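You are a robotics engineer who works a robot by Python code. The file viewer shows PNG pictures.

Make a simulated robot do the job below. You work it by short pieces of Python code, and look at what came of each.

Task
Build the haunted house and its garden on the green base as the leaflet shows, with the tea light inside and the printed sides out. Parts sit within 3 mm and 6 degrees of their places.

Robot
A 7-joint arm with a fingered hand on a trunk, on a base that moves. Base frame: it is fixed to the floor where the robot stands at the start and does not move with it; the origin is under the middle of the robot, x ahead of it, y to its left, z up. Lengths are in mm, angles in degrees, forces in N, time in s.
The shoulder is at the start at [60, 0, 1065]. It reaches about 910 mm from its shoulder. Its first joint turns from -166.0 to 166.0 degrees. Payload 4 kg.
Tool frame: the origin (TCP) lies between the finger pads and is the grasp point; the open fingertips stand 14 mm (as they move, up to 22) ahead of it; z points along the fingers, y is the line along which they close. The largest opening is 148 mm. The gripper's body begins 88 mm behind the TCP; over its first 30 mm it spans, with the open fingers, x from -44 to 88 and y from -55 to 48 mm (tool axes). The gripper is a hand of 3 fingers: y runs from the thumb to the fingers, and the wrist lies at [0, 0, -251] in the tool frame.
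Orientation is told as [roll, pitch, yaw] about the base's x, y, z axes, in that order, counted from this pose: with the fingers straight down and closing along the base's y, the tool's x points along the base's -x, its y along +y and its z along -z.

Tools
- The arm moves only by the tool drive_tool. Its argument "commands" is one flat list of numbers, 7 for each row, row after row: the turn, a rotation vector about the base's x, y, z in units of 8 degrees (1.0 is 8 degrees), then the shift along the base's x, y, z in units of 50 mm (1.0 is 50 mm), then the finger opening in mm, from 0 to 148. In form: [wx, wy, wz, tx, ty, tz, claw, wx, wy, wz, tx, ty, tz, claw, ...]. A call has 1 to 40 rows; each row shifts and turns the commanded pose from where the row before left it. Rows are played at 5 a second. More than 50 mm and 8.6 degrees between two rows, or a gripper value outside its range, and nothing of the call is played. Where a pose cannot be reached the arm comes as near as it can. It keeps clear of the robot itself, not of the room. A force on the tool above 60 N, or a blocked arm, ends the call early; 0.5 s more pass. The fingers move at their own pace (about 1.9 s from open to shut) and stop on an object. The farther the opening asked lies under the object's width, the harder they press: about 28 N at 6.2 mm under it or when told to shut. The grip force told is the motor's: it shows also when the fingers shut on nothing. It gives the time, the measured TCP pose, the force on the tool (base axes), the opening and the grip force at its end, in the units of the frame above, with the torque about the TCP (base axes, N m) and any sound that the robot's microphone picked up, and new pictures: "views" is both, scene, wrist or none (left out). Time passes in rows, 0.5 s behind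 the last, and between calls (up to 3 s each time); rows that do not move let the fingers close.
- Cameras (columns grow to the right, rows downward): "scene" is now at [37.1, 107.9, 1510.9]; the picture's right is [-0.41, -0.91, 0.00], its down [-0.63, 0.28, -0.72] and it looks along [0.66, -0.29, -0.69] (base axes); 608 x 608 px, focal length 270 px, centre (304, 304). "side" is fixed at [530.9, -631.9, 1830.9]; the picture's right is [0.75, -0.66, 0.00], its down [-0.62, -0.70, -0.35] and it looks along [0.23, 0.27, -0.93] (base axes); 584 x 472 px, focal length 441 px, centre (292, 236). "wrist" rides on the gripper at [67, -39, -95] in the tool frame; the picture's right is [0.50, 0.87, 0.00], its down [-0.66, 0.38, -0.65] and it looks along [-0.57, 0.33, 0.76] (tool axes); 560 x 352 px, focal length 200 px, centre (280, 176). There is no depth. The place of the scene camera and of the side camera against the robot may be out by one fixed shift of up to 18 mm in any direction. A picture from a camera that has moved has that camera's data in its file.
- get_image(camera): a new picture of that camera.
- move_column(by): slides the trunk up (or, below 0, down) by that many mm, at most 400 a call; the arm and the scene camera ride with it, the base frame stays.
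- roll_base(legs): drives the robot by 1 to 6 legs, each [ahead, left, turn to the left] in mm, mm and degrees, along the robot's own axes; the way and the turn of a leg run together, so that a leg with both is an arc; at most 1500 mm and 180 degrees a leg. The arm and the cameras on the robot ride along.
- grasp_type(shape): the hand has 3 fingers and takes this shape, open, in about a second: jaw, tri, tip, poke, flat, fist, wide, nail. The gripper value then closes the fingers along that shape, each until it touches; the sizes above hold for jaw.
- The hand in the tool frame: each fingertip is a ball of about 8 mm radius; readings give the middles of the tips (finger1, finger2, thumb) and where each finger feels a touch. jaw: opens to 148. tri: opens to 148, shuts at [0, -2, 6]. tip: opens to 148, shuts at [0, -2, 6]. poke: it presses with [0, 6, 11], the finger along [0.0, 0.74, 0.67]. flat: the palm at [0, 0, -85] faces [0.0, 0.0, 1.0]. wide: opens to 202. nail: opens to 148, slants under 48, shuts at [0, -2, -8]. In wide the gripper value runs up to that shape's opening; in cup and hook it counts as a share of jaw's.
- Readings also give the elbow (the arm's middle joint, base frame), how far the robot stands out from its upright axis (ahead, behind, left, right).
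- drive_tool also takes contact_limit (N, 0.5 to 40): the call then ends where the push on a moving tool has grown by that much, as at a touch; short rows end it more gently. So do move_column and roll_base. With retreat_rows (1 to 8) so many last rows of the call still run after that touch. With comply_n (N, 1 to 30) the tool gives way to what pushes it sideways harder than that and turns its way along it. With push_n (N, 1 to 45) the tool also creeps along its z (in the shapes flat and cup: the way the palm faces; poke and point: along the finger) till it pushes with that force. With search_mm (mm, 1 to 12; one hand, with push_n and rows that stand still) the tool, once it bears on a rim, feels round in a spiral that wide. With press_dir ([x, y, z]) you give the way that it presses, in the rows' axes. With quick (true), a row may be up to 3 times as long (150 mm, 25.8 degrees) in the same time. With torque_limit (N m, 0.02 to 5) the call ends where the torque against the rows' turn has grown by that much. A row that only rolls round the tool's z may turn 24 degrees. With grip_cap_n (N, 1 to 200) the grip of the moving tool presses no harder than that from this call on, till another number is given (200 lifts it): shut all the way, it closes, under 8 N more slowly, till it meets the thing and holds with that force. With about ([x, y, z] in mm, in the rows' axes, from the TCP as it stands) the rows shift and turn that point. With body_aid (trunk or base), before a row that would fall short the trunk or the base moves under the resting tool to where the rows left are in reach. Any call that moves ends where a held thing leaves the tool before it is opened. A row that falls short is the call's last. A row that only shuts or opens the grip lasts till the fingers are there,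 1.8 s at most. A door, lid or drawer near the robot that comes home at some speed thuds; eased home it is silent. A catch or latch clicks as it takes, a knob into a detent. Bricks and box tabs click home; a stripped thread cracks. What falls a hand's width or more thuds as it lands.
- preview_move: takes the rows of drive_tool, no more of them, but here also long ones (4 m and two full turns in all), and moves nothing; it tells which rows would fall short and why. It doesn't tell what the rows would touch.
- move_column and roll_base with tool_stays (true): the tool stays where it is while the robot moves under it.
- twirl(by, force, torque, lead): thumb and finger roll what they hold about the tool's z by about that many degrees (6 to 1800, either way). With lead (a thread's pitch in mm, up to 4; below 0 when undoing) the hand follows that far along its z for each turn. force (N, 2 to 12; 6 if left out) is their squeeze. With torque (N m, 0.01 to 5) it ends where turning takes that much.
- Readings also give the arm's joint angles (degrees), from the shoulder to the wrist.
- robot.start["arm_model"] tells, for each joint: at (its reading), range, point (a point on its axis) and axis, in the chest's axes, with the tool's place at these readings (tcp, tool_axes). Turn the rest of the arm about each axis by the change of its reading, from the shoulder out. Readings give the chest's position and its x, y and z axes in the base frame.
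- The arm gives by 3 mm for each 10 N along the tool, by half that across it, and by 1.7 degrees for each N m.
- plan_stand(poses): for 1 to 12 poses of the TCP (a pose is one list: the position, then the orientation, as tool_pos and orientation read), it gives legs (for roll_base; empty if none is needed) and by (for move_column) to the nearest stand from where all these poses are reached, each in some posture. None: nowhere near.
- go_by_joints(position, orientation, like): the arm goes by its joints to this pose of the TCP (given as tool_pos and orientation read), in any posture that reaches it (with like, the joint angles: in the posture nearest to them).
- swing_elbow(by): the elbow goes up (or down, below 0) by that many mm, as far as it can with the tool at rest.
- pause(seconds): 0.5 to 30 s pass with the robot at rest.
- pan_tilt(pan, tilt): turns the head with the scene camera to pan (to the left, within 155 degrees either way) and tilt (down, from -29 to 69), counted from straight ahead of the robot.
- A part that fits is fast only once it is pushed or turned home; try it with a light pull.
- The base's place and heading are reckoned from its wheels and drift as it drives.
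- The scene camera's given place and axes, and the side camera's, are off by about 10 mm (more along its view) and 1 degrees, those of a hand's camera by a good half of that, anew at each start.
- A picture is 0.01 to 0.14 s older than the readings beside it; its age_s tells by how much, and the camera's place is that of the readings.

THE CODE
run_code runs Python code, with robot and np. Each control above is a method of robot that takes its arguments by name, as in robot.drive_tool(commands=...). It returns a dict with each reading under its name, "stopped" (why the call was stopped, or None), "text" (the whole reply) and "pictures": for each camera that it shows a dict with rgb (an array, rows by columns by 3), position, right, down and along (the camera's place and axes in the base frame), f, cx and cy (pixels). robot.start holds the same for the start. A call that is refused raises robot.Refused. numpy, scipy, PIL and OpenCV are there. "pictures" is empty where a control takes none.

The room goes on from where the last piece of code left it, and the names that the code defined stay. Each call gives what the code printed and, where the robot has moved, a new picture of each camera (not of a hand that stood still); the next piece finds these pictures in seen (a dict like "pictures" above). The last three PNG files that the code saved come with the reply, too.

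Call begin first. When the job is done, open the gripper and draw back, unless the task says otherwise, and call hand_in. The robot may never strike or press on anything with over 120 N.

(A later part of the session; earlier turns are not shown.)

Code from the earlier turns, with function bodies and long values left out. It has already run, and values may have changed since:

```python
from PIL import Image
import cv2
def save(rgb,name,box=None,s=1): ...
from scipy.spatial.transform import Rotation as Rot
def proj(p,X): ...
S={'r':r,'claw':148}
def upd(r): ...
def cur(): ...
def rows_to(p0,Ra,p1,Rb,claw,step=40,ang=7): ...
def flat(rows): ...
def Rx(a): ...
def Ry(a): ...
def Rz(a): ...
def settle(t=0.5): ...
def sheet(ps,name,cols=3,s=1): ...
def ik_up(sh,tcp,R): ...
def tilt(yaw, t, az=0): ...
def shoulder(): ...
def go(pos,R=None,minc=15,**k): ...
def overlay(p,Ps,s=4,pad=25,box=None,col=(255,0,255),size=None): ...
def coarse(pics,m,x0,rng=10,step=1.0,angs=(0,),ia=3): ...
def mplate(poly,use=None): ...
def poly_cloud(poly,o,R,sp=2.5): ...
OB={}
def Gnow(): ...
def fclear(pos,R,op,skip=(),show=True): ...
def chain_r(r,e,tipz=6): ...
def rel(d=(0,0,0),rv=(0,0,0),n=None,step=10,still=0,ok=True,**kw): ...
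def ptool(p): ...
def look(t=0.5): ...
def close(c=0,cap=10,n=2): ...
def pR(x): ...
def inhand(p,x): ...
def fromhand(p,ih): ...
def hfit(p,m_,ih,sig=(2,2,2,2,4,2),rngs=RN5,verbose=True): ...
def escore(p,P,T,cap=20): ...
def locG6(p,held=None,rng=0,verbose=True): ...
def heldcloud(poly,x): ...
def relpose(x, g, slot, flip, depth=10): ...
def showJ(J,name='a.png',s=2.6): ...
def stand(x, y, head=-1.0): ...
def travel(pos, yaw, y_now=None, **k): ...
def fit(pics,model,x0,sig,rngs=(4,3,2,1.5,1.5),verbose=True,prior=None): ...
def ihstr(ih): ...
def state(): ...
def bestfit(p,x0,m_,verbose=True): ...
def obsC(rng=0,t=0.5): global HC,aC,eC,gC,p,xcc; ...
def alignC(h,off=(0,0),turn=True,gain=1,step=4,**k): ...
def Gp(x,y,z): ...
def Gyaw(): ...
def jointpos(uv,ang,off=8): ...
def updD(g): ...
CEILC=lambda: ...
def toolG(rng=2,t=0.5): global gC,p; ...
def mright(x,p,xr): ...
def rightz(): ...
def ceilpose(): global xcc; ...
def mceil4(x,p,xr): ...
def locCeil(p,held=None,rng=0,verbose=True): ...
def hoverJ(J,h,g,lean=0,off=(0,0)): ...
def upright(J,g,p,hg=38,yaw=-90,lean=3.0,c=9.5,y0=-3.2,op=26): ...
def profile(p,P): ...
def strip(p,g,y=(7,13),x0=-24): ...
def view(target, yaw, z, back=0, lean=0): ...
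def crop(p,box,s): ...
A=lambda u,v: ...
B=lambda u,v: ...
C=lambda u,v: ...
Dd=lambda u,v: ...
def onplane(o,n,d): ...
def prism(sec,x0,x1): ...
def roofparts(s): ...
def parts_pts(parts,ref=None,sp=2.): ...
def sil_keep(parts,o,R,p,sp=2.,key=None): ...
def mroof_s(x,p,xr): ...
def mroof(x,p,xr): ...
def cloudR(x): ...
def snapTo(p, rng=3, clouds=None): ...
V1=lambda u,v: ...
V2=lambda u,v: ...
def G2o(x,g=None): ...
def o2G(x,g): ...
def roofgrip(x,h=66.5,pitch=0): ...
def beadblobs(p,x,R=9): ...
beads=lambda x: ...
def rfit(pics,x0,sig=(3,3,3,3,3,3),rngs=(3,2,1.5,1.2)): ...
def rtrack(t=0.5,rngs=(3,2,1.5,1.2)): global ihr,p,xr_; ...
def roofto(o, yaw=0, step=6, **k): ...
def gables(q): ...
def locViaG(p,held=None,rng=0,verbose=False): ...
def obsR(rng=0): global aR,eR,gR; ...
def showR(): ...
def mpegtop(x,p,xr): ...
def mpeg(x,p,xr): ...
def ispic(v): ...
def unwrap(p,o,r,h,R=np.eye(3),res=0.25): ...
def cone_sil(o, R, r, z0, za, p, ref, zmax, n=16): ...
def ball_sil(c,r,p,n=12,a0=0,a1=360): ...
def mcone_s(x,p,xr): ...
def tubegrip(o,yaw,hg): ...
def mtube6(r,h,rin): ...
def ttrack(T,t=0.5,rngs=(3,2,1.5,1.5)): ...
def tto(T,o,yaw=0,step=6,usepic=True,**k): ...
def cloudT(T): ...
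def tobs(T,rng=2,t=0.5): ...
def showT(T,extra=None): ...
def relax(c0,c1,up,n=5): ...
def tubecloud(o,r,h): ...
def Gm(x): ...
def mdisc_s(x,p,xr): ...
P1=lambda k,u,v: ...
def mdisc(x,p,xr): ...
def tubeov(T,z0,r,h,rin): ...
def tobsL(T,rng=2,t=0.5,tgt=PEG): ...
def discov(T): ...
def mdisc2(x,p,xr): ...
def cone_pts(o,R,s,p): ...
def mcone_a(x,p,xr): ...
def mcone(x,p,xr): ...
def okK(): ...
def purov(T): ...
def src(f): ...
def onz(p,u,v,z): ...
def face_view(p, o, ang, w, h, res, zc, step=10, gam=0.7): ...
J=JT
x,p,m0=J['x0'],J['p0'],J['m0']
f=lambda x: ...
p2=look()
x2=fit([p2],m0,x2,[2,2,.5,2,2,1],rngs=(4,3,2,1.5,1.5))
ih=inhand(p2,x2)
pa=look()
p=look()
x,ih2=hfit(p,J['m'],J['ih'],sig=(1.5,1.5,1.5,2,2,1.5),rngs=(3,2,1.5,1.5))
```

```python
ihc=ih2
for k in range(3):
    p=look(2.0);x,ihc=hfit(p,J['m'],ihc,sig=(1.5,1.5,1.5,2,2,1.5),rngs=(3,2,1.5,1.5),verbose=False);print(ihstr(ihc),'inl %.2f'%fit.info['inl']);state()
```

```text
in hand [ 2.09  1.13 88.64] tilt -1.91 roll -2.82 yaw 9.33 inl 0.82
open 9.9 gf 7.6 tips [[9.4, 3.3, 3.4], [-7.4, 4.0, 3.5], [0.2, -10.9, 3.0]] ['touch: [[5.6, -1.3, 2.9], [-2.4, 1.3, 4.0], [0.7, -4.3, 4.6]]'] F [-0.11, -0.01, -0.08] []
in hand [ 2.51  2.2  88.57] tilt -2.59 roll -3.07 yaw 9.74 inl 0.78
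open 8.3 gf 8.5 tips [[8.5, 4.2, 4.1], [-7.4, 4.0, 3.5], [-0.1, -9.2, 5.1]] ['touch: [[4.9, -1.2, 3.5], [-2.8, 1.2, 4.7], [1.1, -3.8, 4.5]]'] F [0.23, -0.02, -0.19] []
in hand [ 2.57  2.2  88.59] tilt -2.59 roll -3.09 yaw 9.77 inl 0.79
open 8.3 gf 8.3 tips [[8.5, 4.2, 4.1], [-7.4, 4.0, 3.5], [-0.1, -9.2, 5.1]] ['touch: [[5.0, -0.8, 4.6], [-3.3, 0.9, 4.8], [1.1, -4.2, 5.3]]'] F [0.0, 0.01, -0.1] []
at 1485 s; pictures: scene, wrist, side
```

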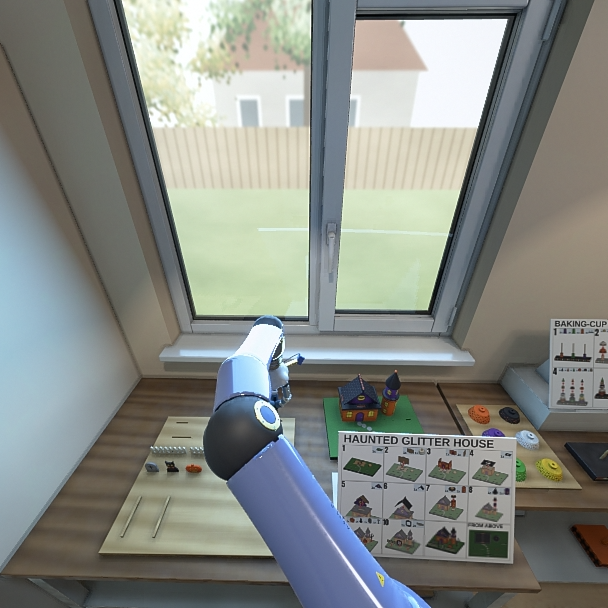

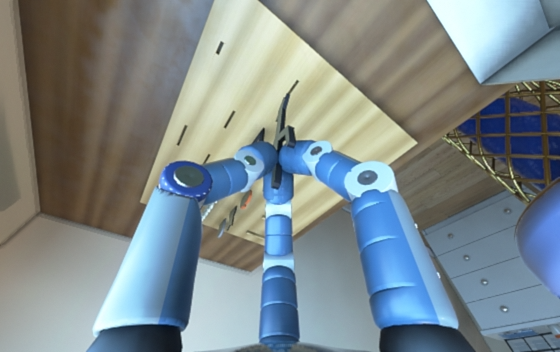

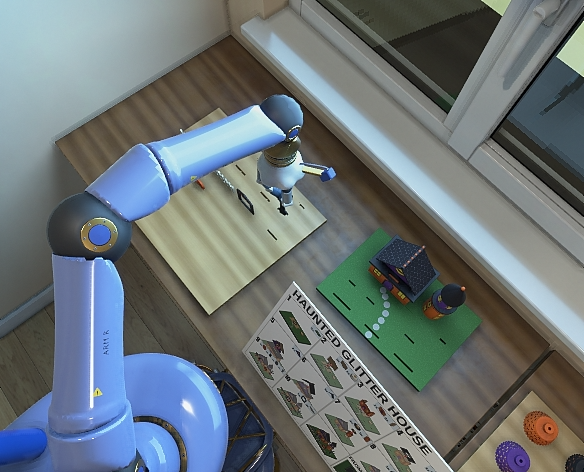

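```python
def wide_ih(p,m_,ih,yaws=np.arange(-12,12.1,3)):
    best=None
    for dy in yaws:
        x=fromhand(p,ih);piv=x[:3]+pR(x)@[0,-J['u'],J['hg']];x[3]+=dy;x[:3]=piv-pR(x)@[0,-J['u'],J['hg']]
        try: x=fit([p],m_,x,(2,2,1.5,3,2,1.5),rngs=(3,2,1.5,1.5),verbose=False)
        except Exception as e: continue
        sc=escore(p,*m_(x,p,x)[:2])[0]
        if best is None or sc>best[0]: best=(sc,x,fit.info['inl'])
    print('score %.2f inl %.2f'%(best[0],best[2]),ihstr(inhand(p,best[1])));return best[1],inhand(p,best[1])
p=look(0.5);x,ihc=wide_ih(p,J['m'],ihc);pA=p
p=look(5.0);x,ihc=wide_ih(p,J['m'],ihc);state()
save(np.hstack([overlay(pA,np.zeros((1,3)),s=5,box=[235,50,345,240]),overlay(p,J['m'](x,p,x)[0],s=5,box=[235,50,345,240]),overlay(p,np.zeros((1,3)),s=5,box=[235,50,345,240])]),'a.png')
```

```text
score 1644.67 inl 0.60 in hand [ 4.66  1.29 88.97] tilt -3.44 roll -3.93 yaw 13.55
score 1843.74 inl 0.58 in hand [ 7.23  1.68 89.37] tilt -4.52 roll -5.09 yaw 20.84
open 9.5 gf 8.9 tips [[8.5, 4.2, 4.1], [-7.4, 4.0, 3.5], [0.0, -8.7, 3.8]] ['touch: [[5.2, 0.4, 3.7], [-2.5, 1.5, 3.6], [0.8, -4.3, 4.2]]'] F [-0.13, 0.19, -0.02] []
at 1490 s; pictures: scene, wrist, side, a.png
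```

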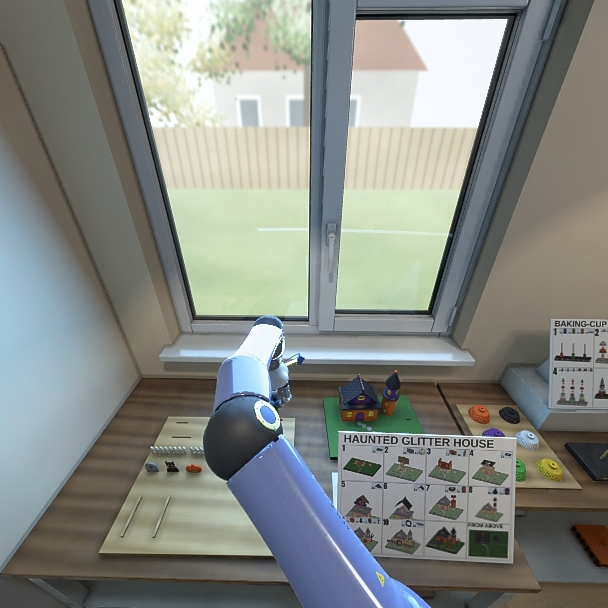

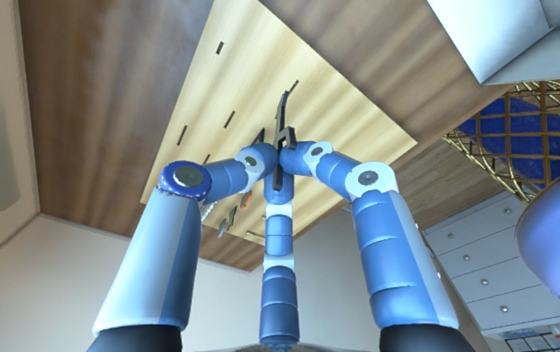

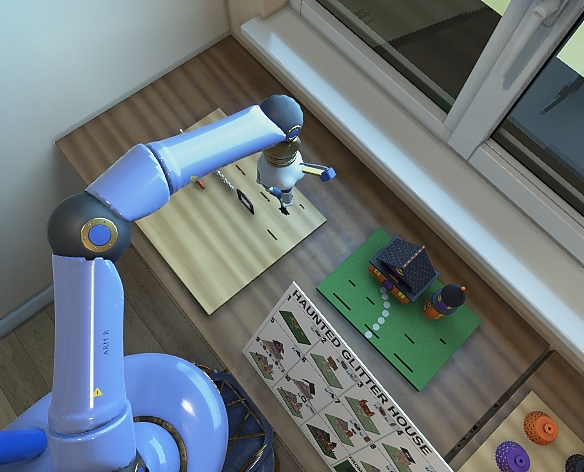

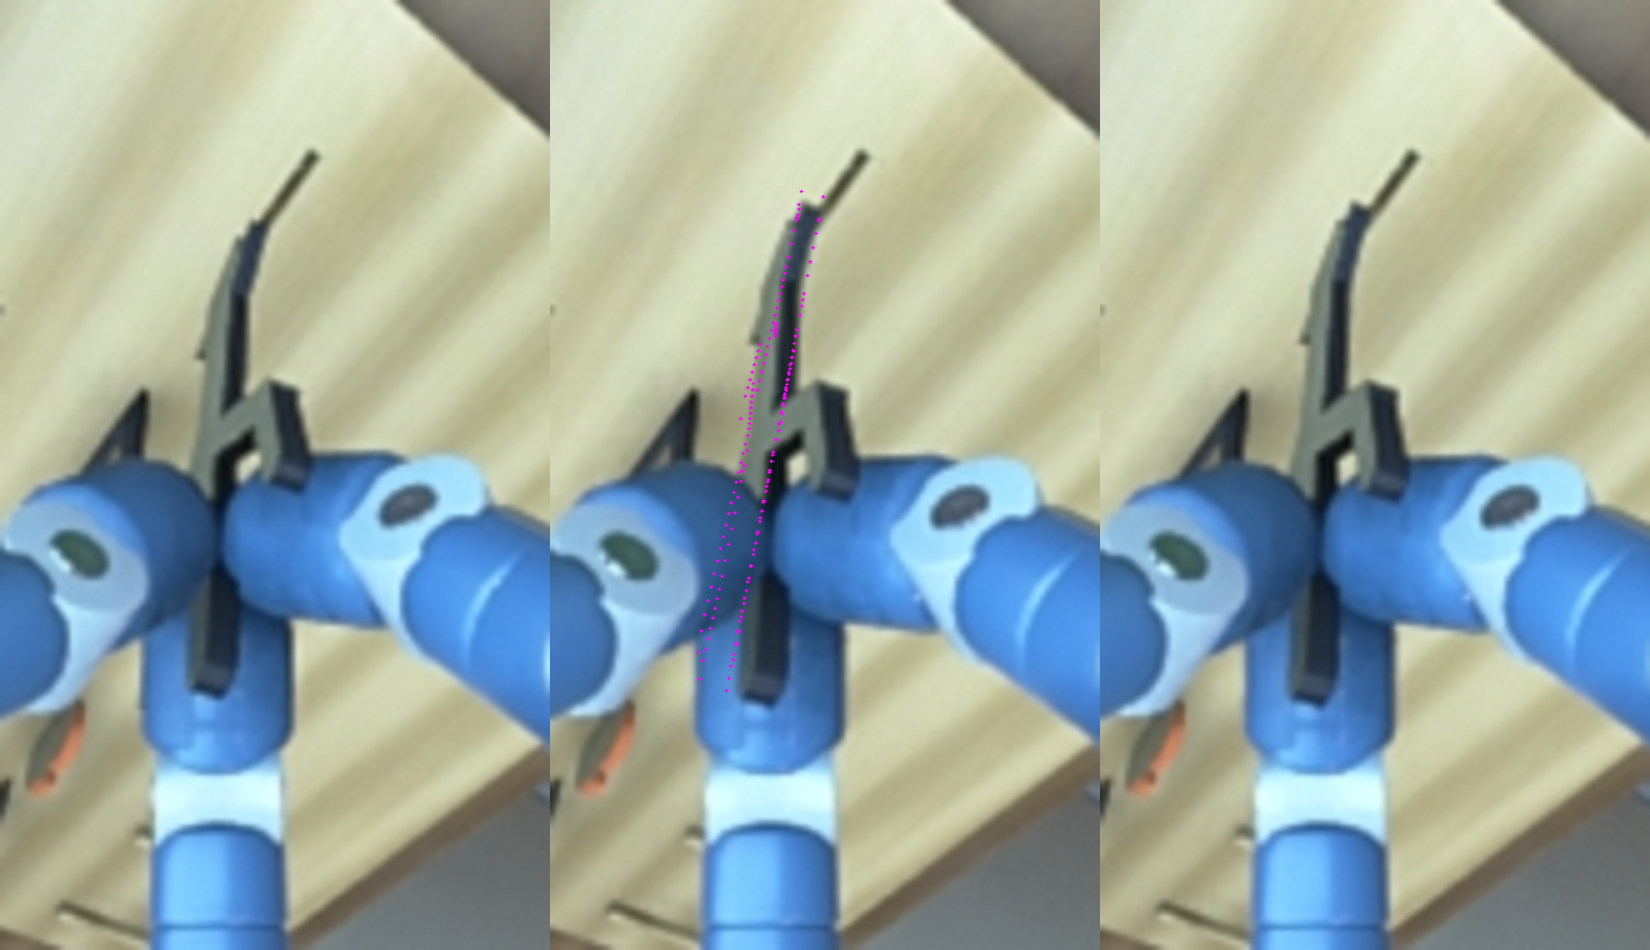

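```python
def track(n,dt=0.5,box=(262,80,302,132)):
    ps=[];ref=None
    for k in range(n):
        p=look(dt);ps.append(p);g=np.asarray(p['rgb']).astype(np.float32).mean(2)
        if ref is None: ref=g[box[1]+16:box[3],box[0]+8:box[2]-8]
        r=cv2.matchTemplate(g[box[1]:box[3]+12,box[0]:box[2]],ref,cv2.TM_CCOEFF_NORMED);j,i=np.unravel_index(r.argmax(),r.shape)
        print(k,(i-8,j-16),'%.2f'%r.max(),S['r']['opening'],S['r']['finger_force'],S['r']['fingertips'])
    return ps
upd(robot.drive_tool(commands=[0]*7,grip_cap_n=18))
ps=track(10,0.7)
sheet([overlay(p,np.zeros((1,3)),s=4,box=[255,75,315,205]) for p in ps[::2]+ps[-1:]],'a.png',6)
```

```text
0 (np.int64(0), np.int64(0)) 1.00 10.8 12.5 [[5.7, 5.0, 2.9], [-6.5, 3.9, 2.7], [0.0, -8.7, 3.8]]
1 (np.int64(-1), np.int64(0)) 0.98 10.5 12.6 [[7.5, 4.1, 3.3], [-6.5, 3.9, 2.7], [0.0, -8.7, 3.8]]
2 (np.int64(-1), np.int64(0)) 0.98 10.4 12.5 [[7.5, 4.1, 3.3], [-6.5, 3.9, 2.7], [0.0, -8.7, 3.8]]
3 (np.int64(0), np.int64(-1)) 0.94 10.2 13.1 [[7.5, 4.1, 3.3], [-6.5, 3.9, 2.7], [0.0, -8.7, 3.8]]
4 (np.int64(0), np.int64(-1)) 0.93 10.1 12.9 [[7.5, 4.1, 3.3], [-6.5, 3.9, 2.7], [-0.6, -9.8, 4.9]]
5 (np.int64(0), np.int64(0)) 0.91 10.1 12.1 [[7.5, 4.1, 3.3], [-6.5, 3.9, 2.7], [-0.6, -9.8, 4.9]]
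6 (np.int64(0), np.int64(-1)) 0.93 9.7 12.7 [[7.5, 4.1, 3.3], [-6.5, 3.9, 2.7], [-0.6, -9.8, 4.9]]
7 (np.int64(0), np.int64(-1)) 0.93 9.7 12.6 [[7.5, 4.1, 3.3], [-6.5, 3.9, 2.7], [-0.6, -9.8, 4.9]]
8 (np.int64(0), np.int64(-1)) 0.93 9.7 12.2 [[7.5, 4.1, 3.3], [-6.5, 3.9, 2.7], [-0.6, -9.8, 4.9]]
9 (np.int64(0), np.int64(-1)) 0.93 9.8 13.1 [[7.5, 4.1, 3.3], [-6.5, 3.9, 2.7], [-0.5, -9.1, 3.6]]
at 1498 s; pictures: scene, wrist, side, a.png
```

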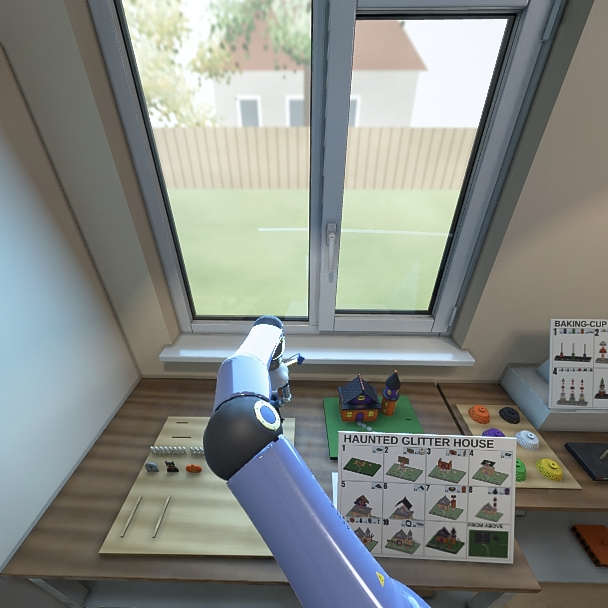

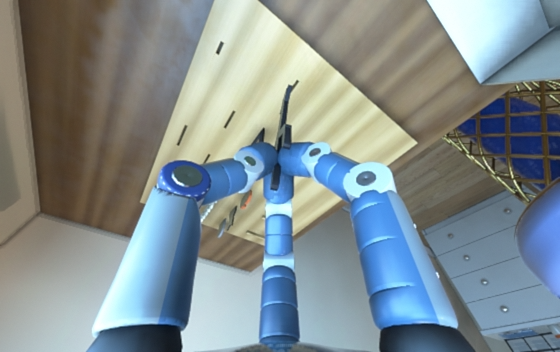

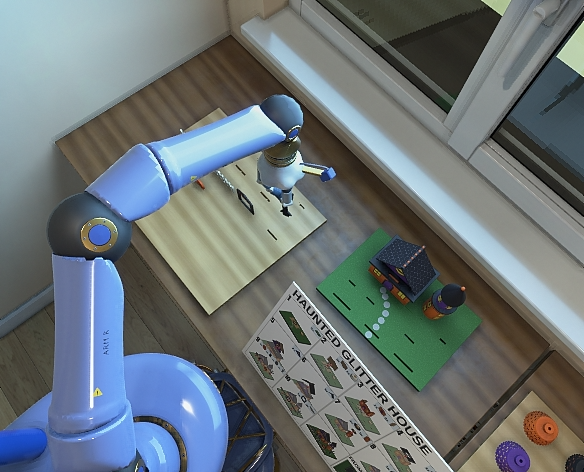

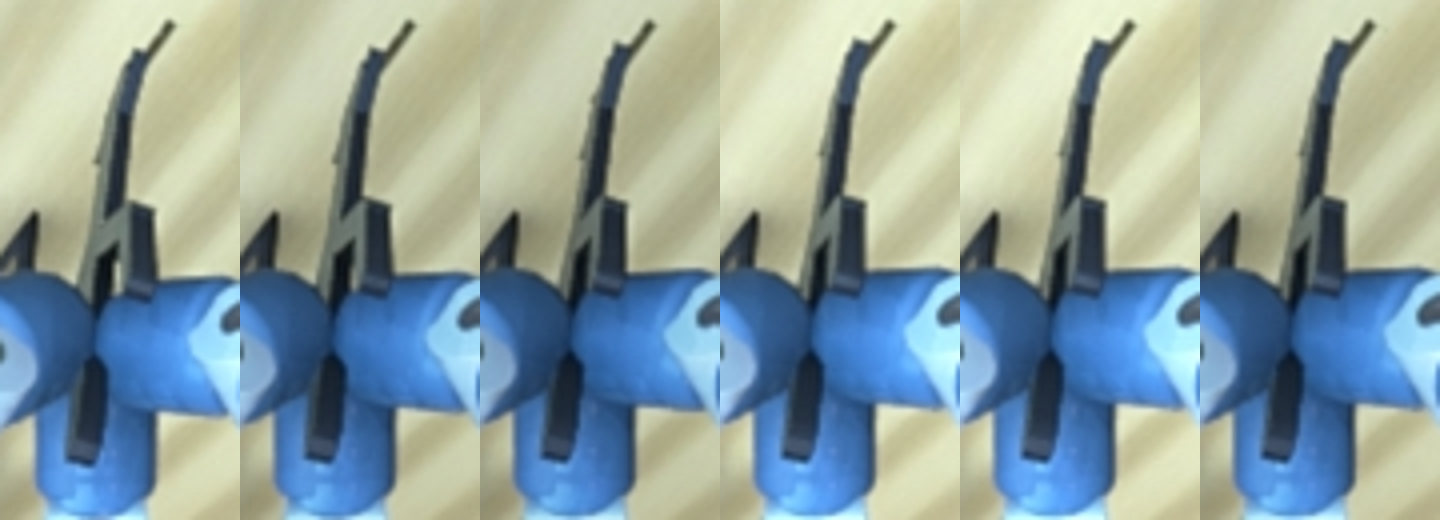

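```python
def rfeat(polys,x,p,box,ss=5,sg=0.62):
    R=pR(x);o=np.array(x[:3]);c=R.T@(np.asarray(p['position'])-o);side=-1 if c[0]<0 else 1
    H_,W_=(box[3]-box[1])*ss,(box[2]-box[0])*ss;lab=np.zeros((H_,W_),np.uint8);tab=[[0,0,0,0],[1,0,0,0]];F=[]
    px=lambda Q:np.round(((proj(p,np.asarray(Q,float)@R.T+o)-box[:2])*ss-0.5)*16).astype(np.int32)
    for poly in polys:
        A=np.array(poly,float);B=np.roll(A,-1,0);L=np.linalg.norm(B-A,axis=1);N=np.c_[B[:,1]-A[:,1],A[:,0]-B[:,0]]/L[:,None]
        cc=np.array([-c[1],c[2]]);vis=((cc-A)*N).sum(1)>0
        for a,b,n in zip(A[vis],B[vis],N[vis]): F.append((np.linalg.norm((a+b)/2-cc),[[2,-a[0],a[1]],[2,-b[0],b[1]],[-2,-b[0],b[1]],[-2,-a[0],a[1]]],n))
    for d,Q,n in sorted(F,key=lambda t:-t[0]):
        tab.append([0,1,n[0],n[1]]);cv2.fillConvexPoly(lab,px(Q),len(tab)-1,cv2.LINE_8,4)
    if abs(c[0])>2: cv2.fillPoly(lab,[px([[side*2,-u,w] for u,w in poly]) for poly in polys],1,cv2.LINE_8,4)
    f=cv2.resize(np.array(tab,np.float32)[lab],(W_//ss,H_//ss),interpolation=cv2.INTER_AREA)
    return cv2.GaussianBlur(f,(0,0),sg)
def fdepth(p,box):
    tp,tR=ptool(p);Z=np.full((box[3]-box[1],box[2]-box[0]),1e4,np.float32);L=[]
    for k,t in enumerate(p['tips']):
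        e=np.array([np.cos(np.radians([30,150,270][k])),np.sin(np.radians([30,150,270][k])),0]);C=chain_r(max(8,np.hypot(*t[:2])),e);C[0]=np.array(t,float)
        for i in range(3):
            for s in np.linspace(0,1,14): L.append((tp+tR@(C[i]+(C[i+1]-C[i])*s),8.5 if i==0 else 10.5))
    for X,r in sorted(L,key=lambda t:-(t[0]-p['position'])@p['along']):
        z=(X-p['position'])@p['along'];uv=proj(p,X)-box[:2];cv2.circle(Z,(int(uv[0]),int(uv[1])),int(r*p['f']/z+2),float(z-4),-1)
    return Z
def rfit(p,polys,x0,sig=(2,2,1.5,5,3,3),piv=(0,0,0),its=6,free=None,verbose=True,skip=None,scale=14):
    x0=np.array(x0,float);piv=np.array(piv,float);sig=np.array(sig,float)
    tox=lambda y:np.r_[y[:3]-pR(y)@piv,y[3:]];y0=np.r_[x0[:3]+pR(x0)@piv,x0[3:]];y=y0.copy()
    C=poly_cloud(polys[0],np.zeros(3),np.eye(3),1.5);uv=proj(p,C@pR(x0).T+x0[:3]);box=np.r_[np.maximum(uv.min(0)-14,0),np.minimum(uv.max(0)+14,[560,352])].astype(int)
    I=np.asarray(p['rgb']).astype(np.uint8)[box[1]:box[3],box[0]:box[2]];If=I.astype(np.float32);FZ=fdepth(p,box);st=np.array([.3,.3,.5,1.,.3,.3]);K=lambda r:cv2.getStructuringElement(cv2.MORPH_ELLIPSE,(2*r+1,2*r+1))
    for it in range(its):
        x=tox(y);sg=1.3 if it<its-4 else 0.62;ex=np.sqrt(max(sg**2-0.62**2,1e-6));f=rfeat(polys,x,p,box,sg=0.62);sil=((f[...,0]+f[...,1])>0.3).astype(np.uint8)
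        X=C@pR(x).T+x[:3];z=(X-p['position'])@p['along'];q=np.clip((proj(p,X)-box[:2]).astype(int),0,[I.shape[1]-1,I.shape[0]-1]);Z=np.full(sil.shape,1e4,np.float32);np.minimum.at(Z,(q[:,1],q[:,0]),z.astype(np.float32));Z=cv2.erode(Z,K(1));Z=np.where(Z<1e3,Z,cv2.erode(Z,K(4)))
        roi=(cv2.dilate(sil,K(3))>0)&(Z<FZ)
        if skip is not None: roi&=~skip(p,box,x)
        B=cv2.inpaint(I,cv2.dilate(sil,K(3 if it<its-4 else 2)),2,cv2.INPAINT_TELEA).astype(np.float32)
        bl=(lambda a:cv2.GaussianBlur(a,(0,0),ex)) if sg>0.7 else (lambda a:a);Ib=bl(If)
        def parts(y):
            f=bl(rfeat(polys,tox(y),p,box))[roi];return f,(1-f[:,0]-f[:,1])[:,None]*B[roi]
        f,b=parts(y);w=np.ones(len(f))
        for k in range(3):
            col=np.linalg.solve(f.T@(f*w[:,None])+np.diag([1e-3,1e-3,.3,.3]),f.T@((Ib[roi]-b)*w[:,None]));r=f@col+b-Ib[roi];w=1/(1+(r**2).mean(1)/scale**2)
        Jm=[]
        for k in range(6):
            a=parts(y+np.eye(6)[k]*st[k]);c=parts(y-np.eye(6)[k]*st[k]);Jm.append((((a[0]-c[0])@col+a[1]-c[1])/(2*st[k])).ravel())
        Jm=np.array(Jm).T;W=np.repeat(w,3)/40.**2;Hh=Jm.T@(Jm*W[:,None])+np.diag(1/sig**2)
        y=y-1.3*np.linalg.solve(Hh,Jm.T@(W*r.ravel())+(y-y0)/sig**2)
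    x=tox(y);f=rfeat(polys,x,p,box);M=f@col+(1-f[...,0]-f[...,1])[...,None]*B;M=np.where(roi[...,None],M,If*0.75)
    rfit.info=dict(cost=float(np.log1p((r**2).mean(1)/scale**2).mean()),sd=np.sqrt(np.diag(np.linalg.inv(Hh))),I=I,M=M.clip(0,255).astype(np.uint8),box=box)
    if verbose: print('rfit',ihstr(inhand(p,x)),'cost %.3f'%rfit.info['cost'],'sd',rfit.info['sd'])
    return x
def rshow(s=6,H_=None):
    im=np.hstack([rfit.info['I'],rfit.info['M']]);im=np.array(Image.fromarray(im).resize((im.shape[1]*s,im.shape[0]*s),Image.BICUBIC))
    if H_: o=np.zeros((H_,im.shape[1],3),np.uint8);o[:min(H_,len(im))]=im[:H_];im=o
    return im
import time;t0=time.time()
piv=(0,-2.1,82);ims=[]
p=J['p'];x=rfit(p,[J['poly']],fromhand(p,J['ih']),piv=piv);ims.append(rshow(5,680));ihA=inhand(p,x);print(time.time()-t0)
p=ps[-1];x=fromhand(p,ih2);pv=x[:3]+pR(x)@piv;x[3]+=13;x[5]-=2;x[:3]=pv-pR(x)@piv
x=rfit(p,[J['poly']],x,piv=piv,its=10);x=rfit(p,[J['poly']],x,piv=piv);ims.append(rshow(5,680));ihB=inhand(p,x)
save(np.hstack(ims),'a.png')
```

```text
rfit in hand [-2.71  1.29 89.26] tilt -1.85 roll -0.51 yaw 2.67 cost 0.416 sd [0.08 0.14 0.25 0.17 0.05 0.09]
0.7777738571166992
rfit in hand [10.12  0.75 87.73] tilt -1.67 roll -7.61 yaw 15.69 cost 0.507 sd [0.12 0.15 0.32 0.18 0.05 0.12]
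rfit in hand [10.27  0.69 87.45] tilt -1.61 roll -7.84 yaw 15.54 cost 0.513 sd [0.11 0.14 0.28 0.17 0.04 0.11]
at 1498 s; pictures: a.png
```

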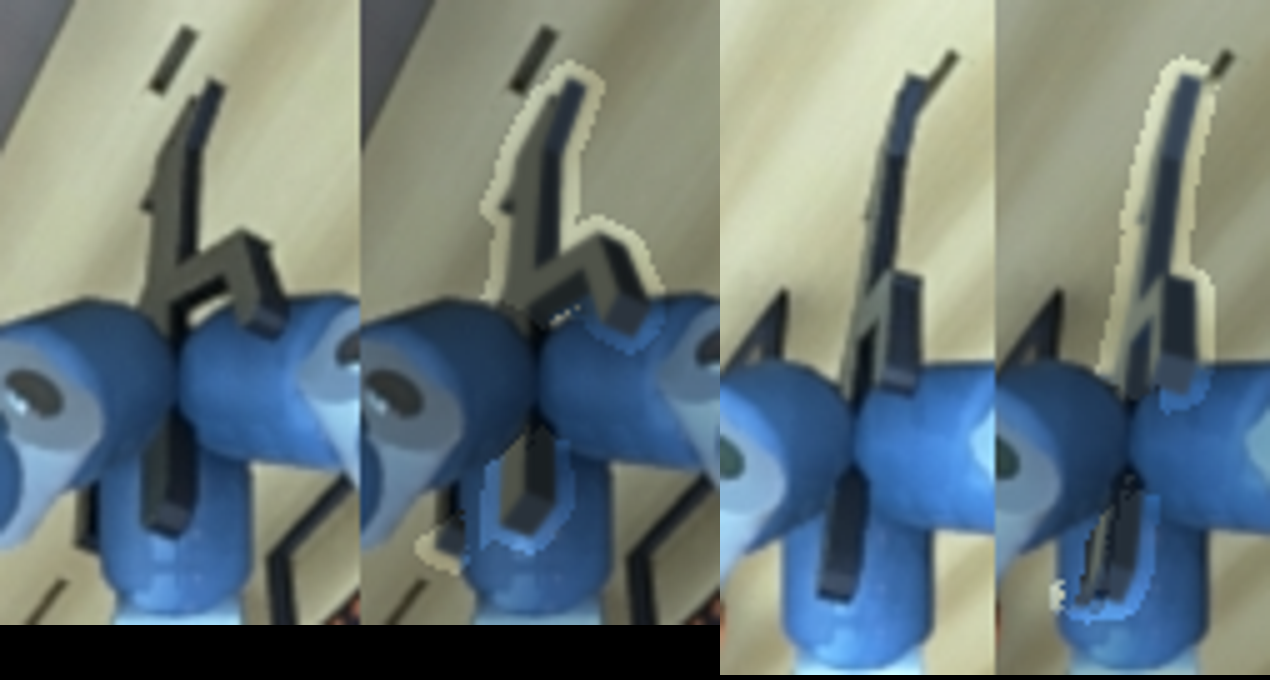

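```python
J['ih']=ihB
def preview(pos,R):
    p0,Ra=cur();rows=rows_to(p0,Ra,np.array(pos,float),R,S['claw'],40,7);r=robot.preview_move(commands=flat(rows));print([l for l in r['text'].split('\n')][:3])
go([800,-400,975],step=14)
stand(215,-625)
print(cur()[0],S['r']['chest position'],S['r']['joint angles']);state()
p=look();x=rfit(p,[J['poly']],fromhand(p,J['ih']),piv=piv);J['ih']=inhand(p,x);save(rshow(6),'a.png')
g=np.r_[Gnow(),0,0];pos,R=hoverJ(J,30,g);print(pos,ik_up(shoulder(),pos,R)[2]);fclear(pos-[0,0,40],R,22);preview(pos,R)
```

```text
base [212.8, -627.7, -1.8] chest [212.1, -626.9, 1148.7] t 1501.0 None [644.0, 327.0, 330.0, 284.0]
[ 795.2 -481.5  975.2] [212.1, -626.9, 1148.7] [-50.7, 56.5, -57.7, 80.9, 48.6, 69.1, 163.4]
open 10.1 gf 12.7 tips [[7.5, 4.1, 3.3], [-6.5, 3.9, 2.7], [-0.5, -9.1, 3.6]] ['touch: [[5.2, -1.3, 3.4], [-4.3, 2.6, 3.5], [-0.1, -4.7, 4.4]]'] F None []
rfit in hand [12.76 -0.63 88.05] tilt -0.42 roll -9.86 yaw 15.60 cost 0.381 sd [0.12 0.16 0.3  0.19 0.05 0.18]
[ 883.35 -791.56  910.43] 632.363942381562
finger clearance {'discT': 29.2, 'coneT': 29.2, 'orangeT': 34.0, 'purpleT': 34.0}
['every row is in reach', 'fingertips at the last pose, as now bent (base frame): [[879.0, -797.0, 906.0], [883.0, -785.0, 909.0], [893.0, -794.0, 907.0]]']
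at 1501 s; pictures: scene, wrist, side, a.png
```

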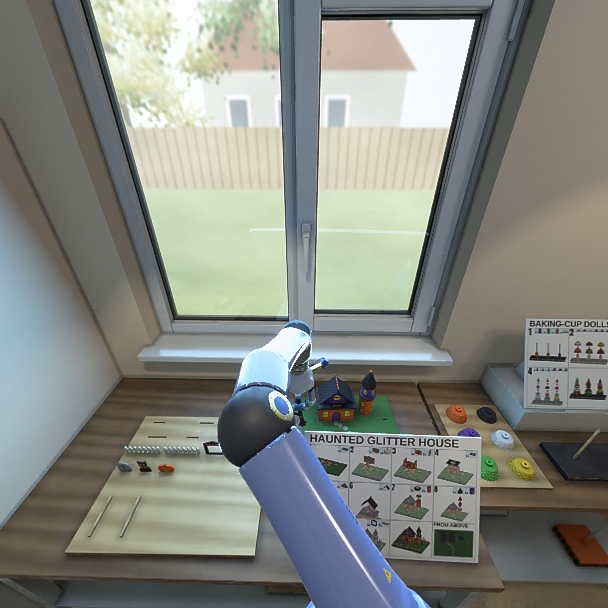

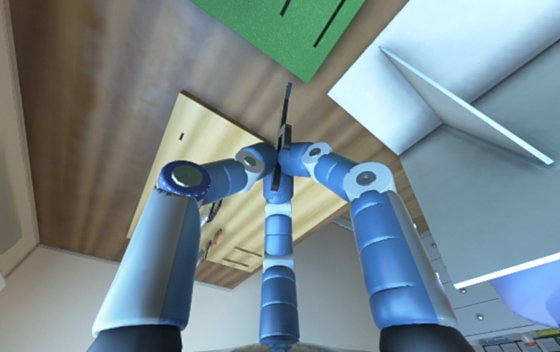

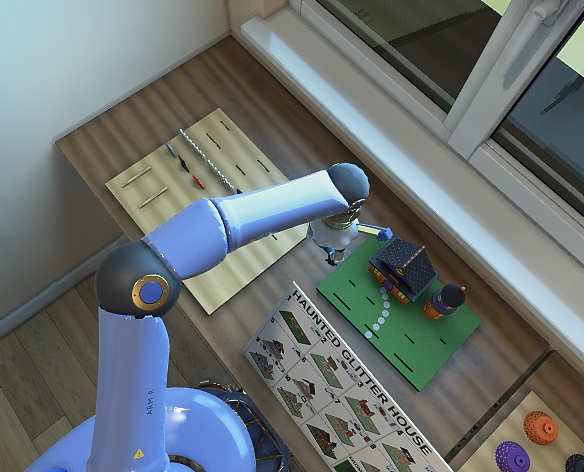

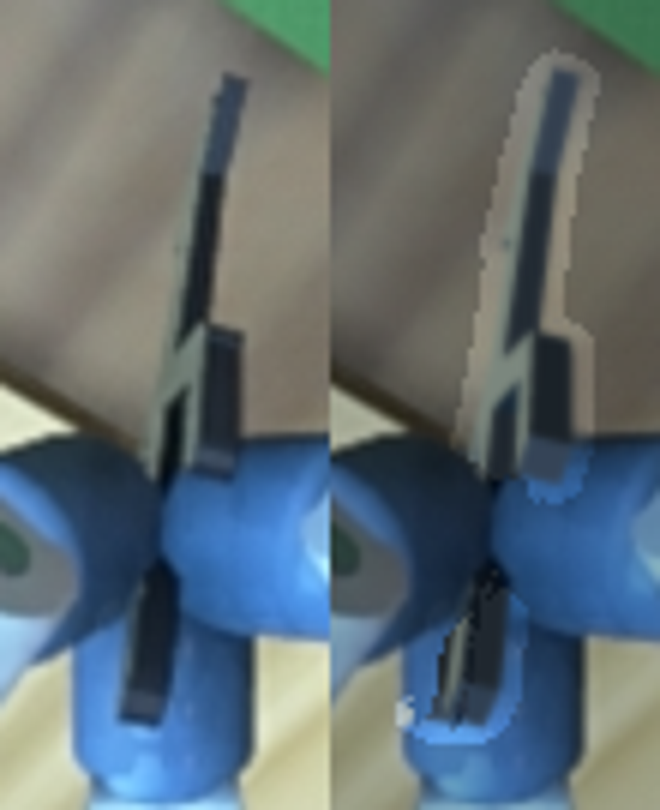

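```python
def observeR(J,rng=0,t=0.5,its=6,sig=(1.5,1.5,1.0,4,3,3),verbose=False):
    p=look(t);piv=(0,-J.get('u',0),J['hg']);xl=fromhand(p,J['ih'])
    x=rfit(p,J.get('polys',[J['poly']]),xl,sig=sig,piv=piv,its=its,verbose=False,skip=J.get('skip'));J['ih']=inhand(p,x)
    tipf=lambda x:x[:3]+pR(x)@[0,0,-J.get('depth',10)];dev=pR(xl).T@(tipf(x)-tipf(xl))
    g=J['loc'](p,heldcloud(J['poly'],x),rng,verbose);gi=locG6.info
    if gi['n']>60 and gi['inl']>0.7: updD(g)
    e,a,Rs,tip=relpose(x,g,J['slot'],J['flip'],J.get('depth',10));J.update(p=p,x=x,g=g,e=e,a=a,Rs=Rs,tip=tip,dev=dev)
    print('tab: across %.2f along %.2f up %.2f | yaw %.2f tilt %.2f roll %.2f'%(*e,*a),'|',ihstr(J['ih']),'dev',dev,'cost %.2f | G n %d inl %.2f'%(rfit.info['cost'],gi['n'],gi['inl']),'F',S['r']['mean force'])
    return J
go([800,-640,965],step=14)
go([805,-800,950],step=14)
observeR(J,rng=12,verbose=True);state();print(S['r']['joint angles'])
showJ(J);save(rshow(6),'b.png')
```

```text
G [ 921.66 -613.95  780.58    0.56   -0.03    0.01] sd [0.21 0.37 0.46 0.1 ] n 125 inl 0.97 med 0.09
tab: across -74.83 along -19.78 up 68.15 | yaw 24.10 tilt 0.65 roll -10.14 | in hand [10.28 -3.17 90.06] tilt 3.19 roll -9.18 yaw 22.01 dev [ 3.84  1.94 -1.52] cost 0.81 | G n 125 inl 0.97 F [0.08, -0.25, -0.44]
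open 9.6 gf 12.6 tips [[7.7, 2.9, 2.7], [-5.5, 2.5, 2.6], [-0.5, -9.1, 3.6]] ['touch: [[5.2, -0.9, 2.8], [-4.1, 1.8, 3.0], [1.9, -4.0, 4.5]]'] F [0.08, -0.25, -0.44] []
[-14.1, 59.2, -53.8, 77.3, 48.5, 67.2, 131.4]
at 1508 s; pictures: scene, wrist, side, a.png, b.png
```

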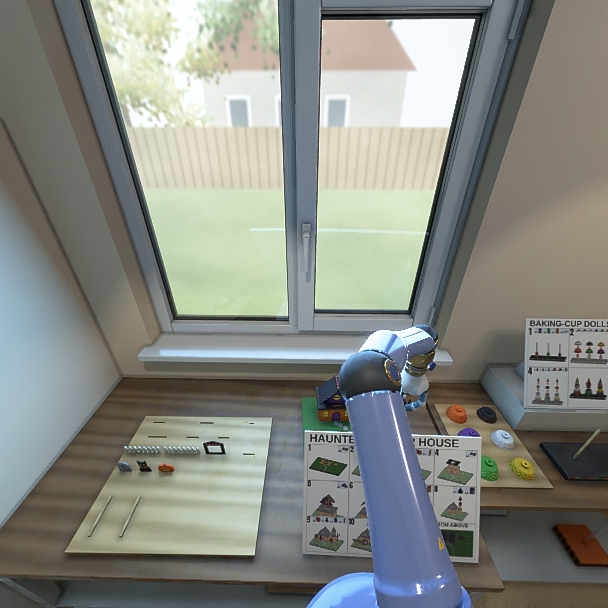

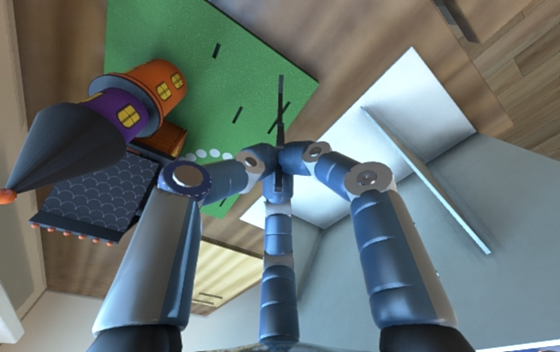

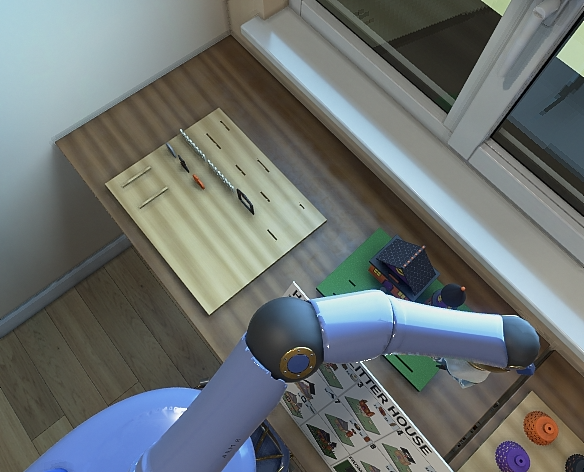

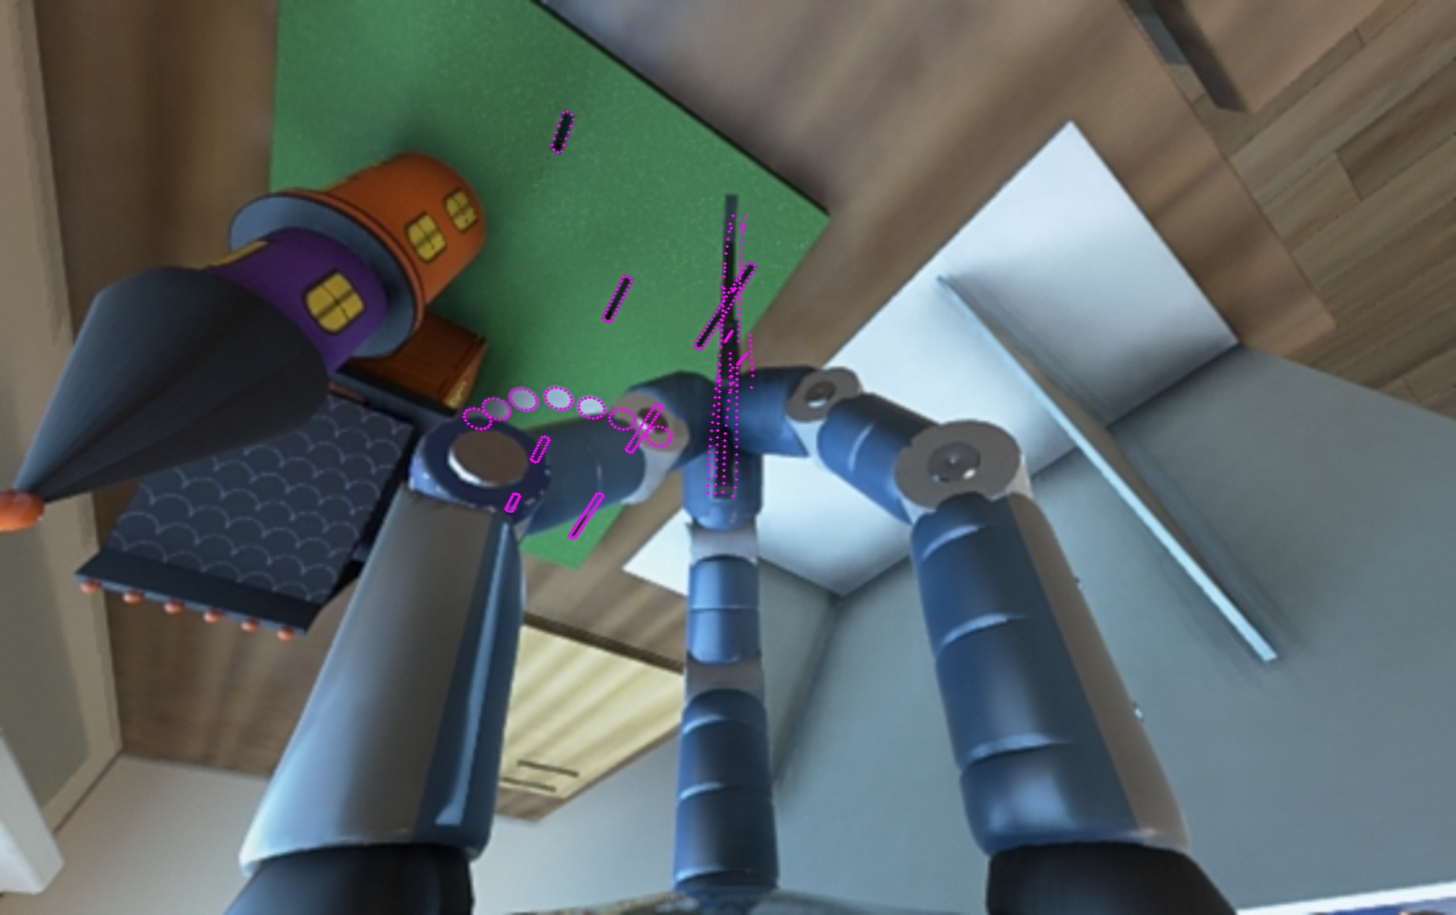

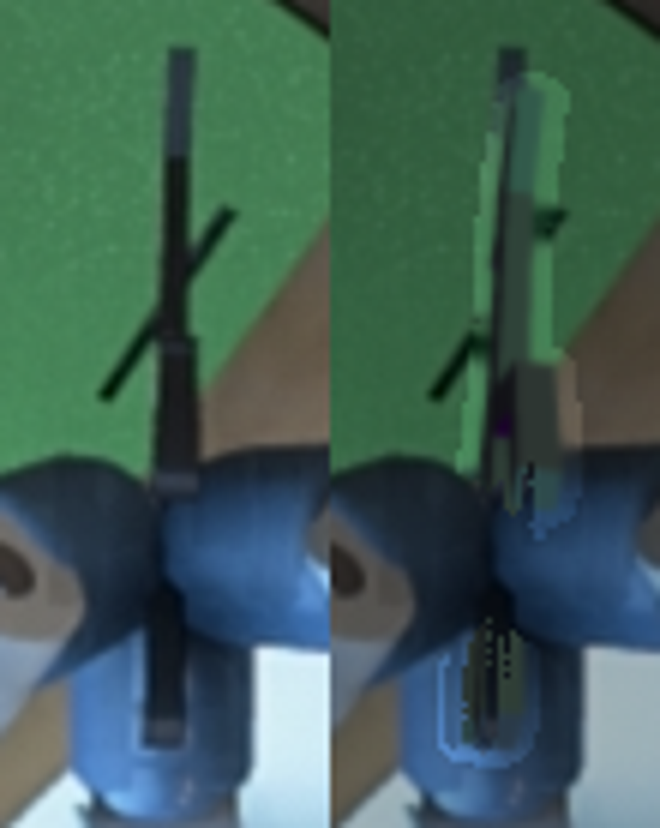

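```python
def edge_init(p,yaw,roll,tl=0,c=(0.5,-0.5,4)):
    tp,tR=ptool(p);ty=np.degrees(np.arctan2(tR[1,1],tR[0,1]))-90
    R=tR@(tilt(90,0).T)@Rz(yaw)@Ry(tl)@Rx(roll);a=Rot.from_matrix(R).as_euler('ZYX',degrees=True)
    return np.r_[tp+tR@np.array(c)-R@np.array(piv),a]
p=J['p'];best=None
for ro in(-12,-15,-18):
    x=rfit(p,[J['poly']],edge_init(p,30,ro),sig=(1.5,1.5,2,4,3,4),piv=piv,its=8,verbose=False);print(x,ihstr(inhand(p,x)),'%.3f'%rfit.info['cost'])
    if best is None or rfit.info['cost']<best[0]: best=(rfit.info['cost'],x,rshow(6,900))
J['ih']=inhand(p,best[1]);tp,tR=ptool(p);print('pivot in tool',tR.T@(best[1][:3]+pR(best[1])@piv-tp))
observeR(J,t=2.0);state()
save(np.hstack([best[2],rshow(6,900)]),'a.png')
```

```text
[ 812.46 -815.68  860.06   30.57    0.79  -13.63] in hand [14.94 -7.34 88.51] tilt 5.64 roll -11.93 yaw 27.51 0.354
[ 813.   -816.23  861.31   30.32    0.65  -14.73] in hand [15.53 -7.87 87.27] tilt 6.21 roll -12.86 yaw 27.10 0.368
[ 812.79 -816.04  860.81   30.4     0.66  -15.27] in hand [15.32 -7.66 87.77] tilt 6.47 roll -13.33 yaw 27.12 0.372
pivot in tool [-0.21 -0.26  8.21]
tab: across -69.46 along -24.45 up 68.75 | yaw 30.92 tilt 0.59 roll -13.64 | in hand [14.65 -7.85 89.66] tilt 6.04 roll -11.74 yaw 28.33 dev [ 0.67  0.27 -1.1 ] cost 0.37 | G n 131 inl 0.96 F [-0.09, 0.0, -0.08]
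open 9.6 gf 12.5 tips [[7.7, 2.9, 2.7], [-5.5, 2.5, 2.6], [-0.5, -9.1, 3.6]] ['touch: [[4.8, -1.6, 3.2], [-4.1, 2.0, 3.1], [1.5, -3.5, 4.3]]'] F [-0.09, 0.0, -0.08] []
at 1510 s; pictures: scene, wrist, side, a.png
```

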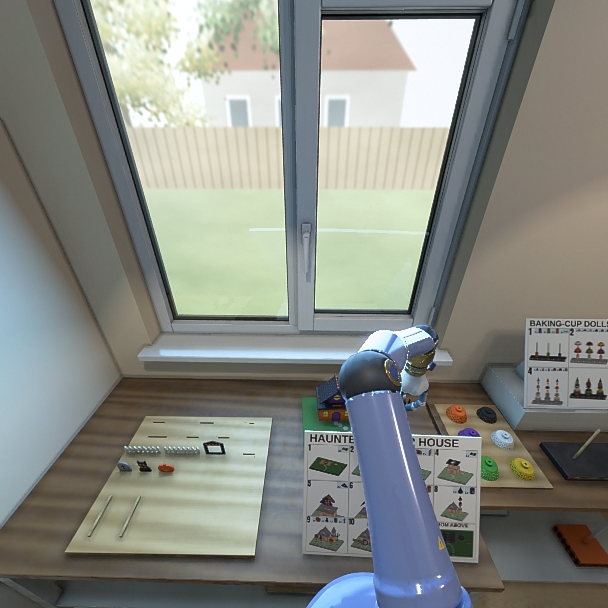

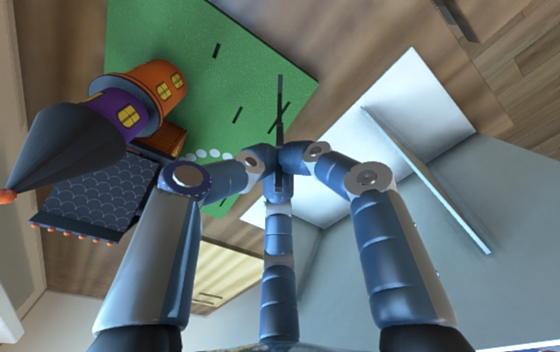

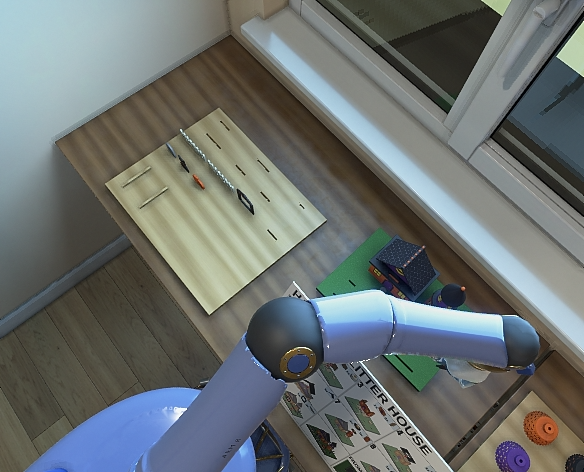

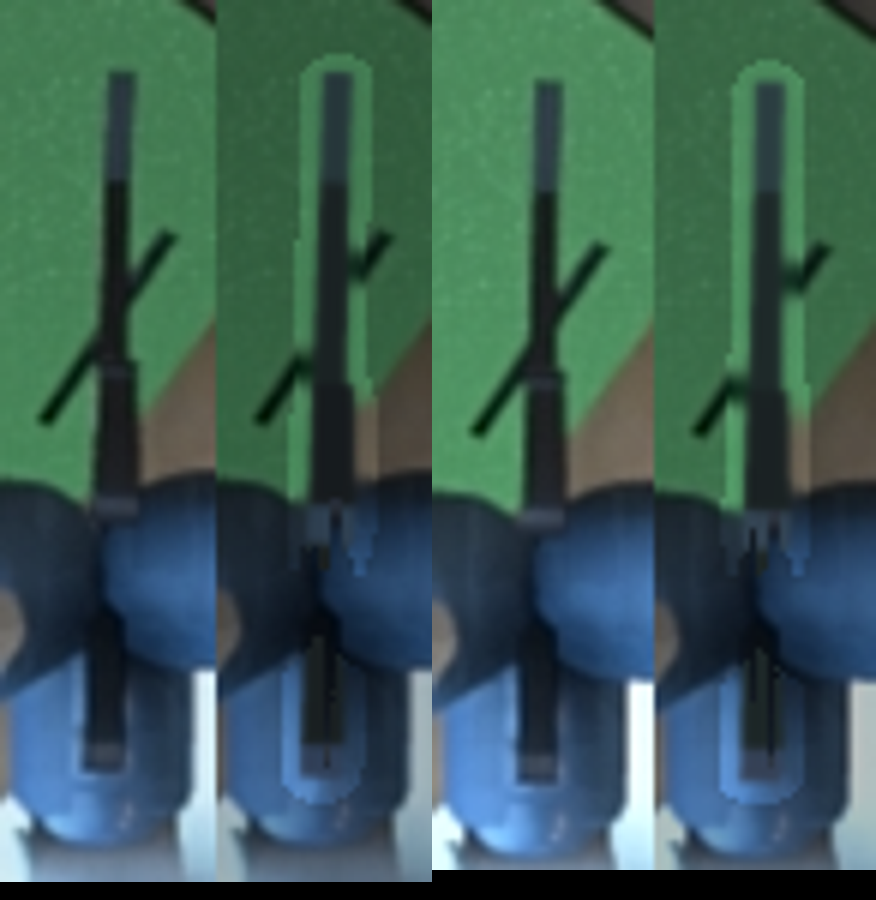

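```python
stand(213,-690)
observeR(J,rng=10)
pos,R=hoverJ(J,45,J['g']);print(pos,ik_up(shoulder(),pos-[0,0,55],R)[2]);fclear(pos,R,10);fclear(pos-[0,0,55],R,24)
go([cur()[0][0],cur()[0][1],945],R,step=8,ang=3)
go(pos,R,step=8)
observeR(J,rng=3);state();print(S['r']['joint angles'])
showJ(J);save(rshow(6),'b.png')
```

```text
base [205.5, -692.0, -2.2] chest [207.3, -693.5, 1147.0] t 1511.1 None [664.0, 326.0, 329.0, 320.0]
tab: across -75.35 along -90.73 up 67.44 | yaw 31.64 tilt 0.47 roll -13.83 | in hand [14.5  -8.22 90.06] tilt 6.39 roll -11.75 yaw 28.88 dev [ 0.46  0.02 -0.4 ] cost 0.32 | G n 58 inl 0.97 F [-0.05, 0.08, -0.28]
[ 883.83 -796.16  927.01] 636.7954204656561
finger clearance {'coneT': 33.9, 'purpleT': 39.9, 'discT': 59.0, 'orangeT': 67.9}
finger clearance {'coneT': 16.0, 'purpleT': 22.1, 'discT': 24.9, 'orangeT': 30.3}
tab: across -1.80 along -2.23 up 43.03 | yaw 1.43 tilt 0.60 roll 0.02 | in hand [15.33 -7.24 89.87] tilt 5.78 roll -12.09 yaw 30.39 dev [-1.39 -0.27  0.13] cost 0.20 | G n 124 inl 0.99 F [-0.18, -0.02, -0.11]
open 9.0 gf 12.4 tips [[8.2, 2.6, 2.4], [-6.0, 3.3, 4.1], [0.3, -7.9, 4.0]] ['touch: [[4.3, -1.3, 2.4], [-1.9, 0.6, 2.9], [3.6, -3.6, 4.5]]'] F [-0.18, -0.02, -0.11] []
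[-8.1, 79.1, -68.5, 45.9, 78.1, 90.4, 172.6]
at 1518 s; pictures: scene, wrist, side, a.png, b.png
```

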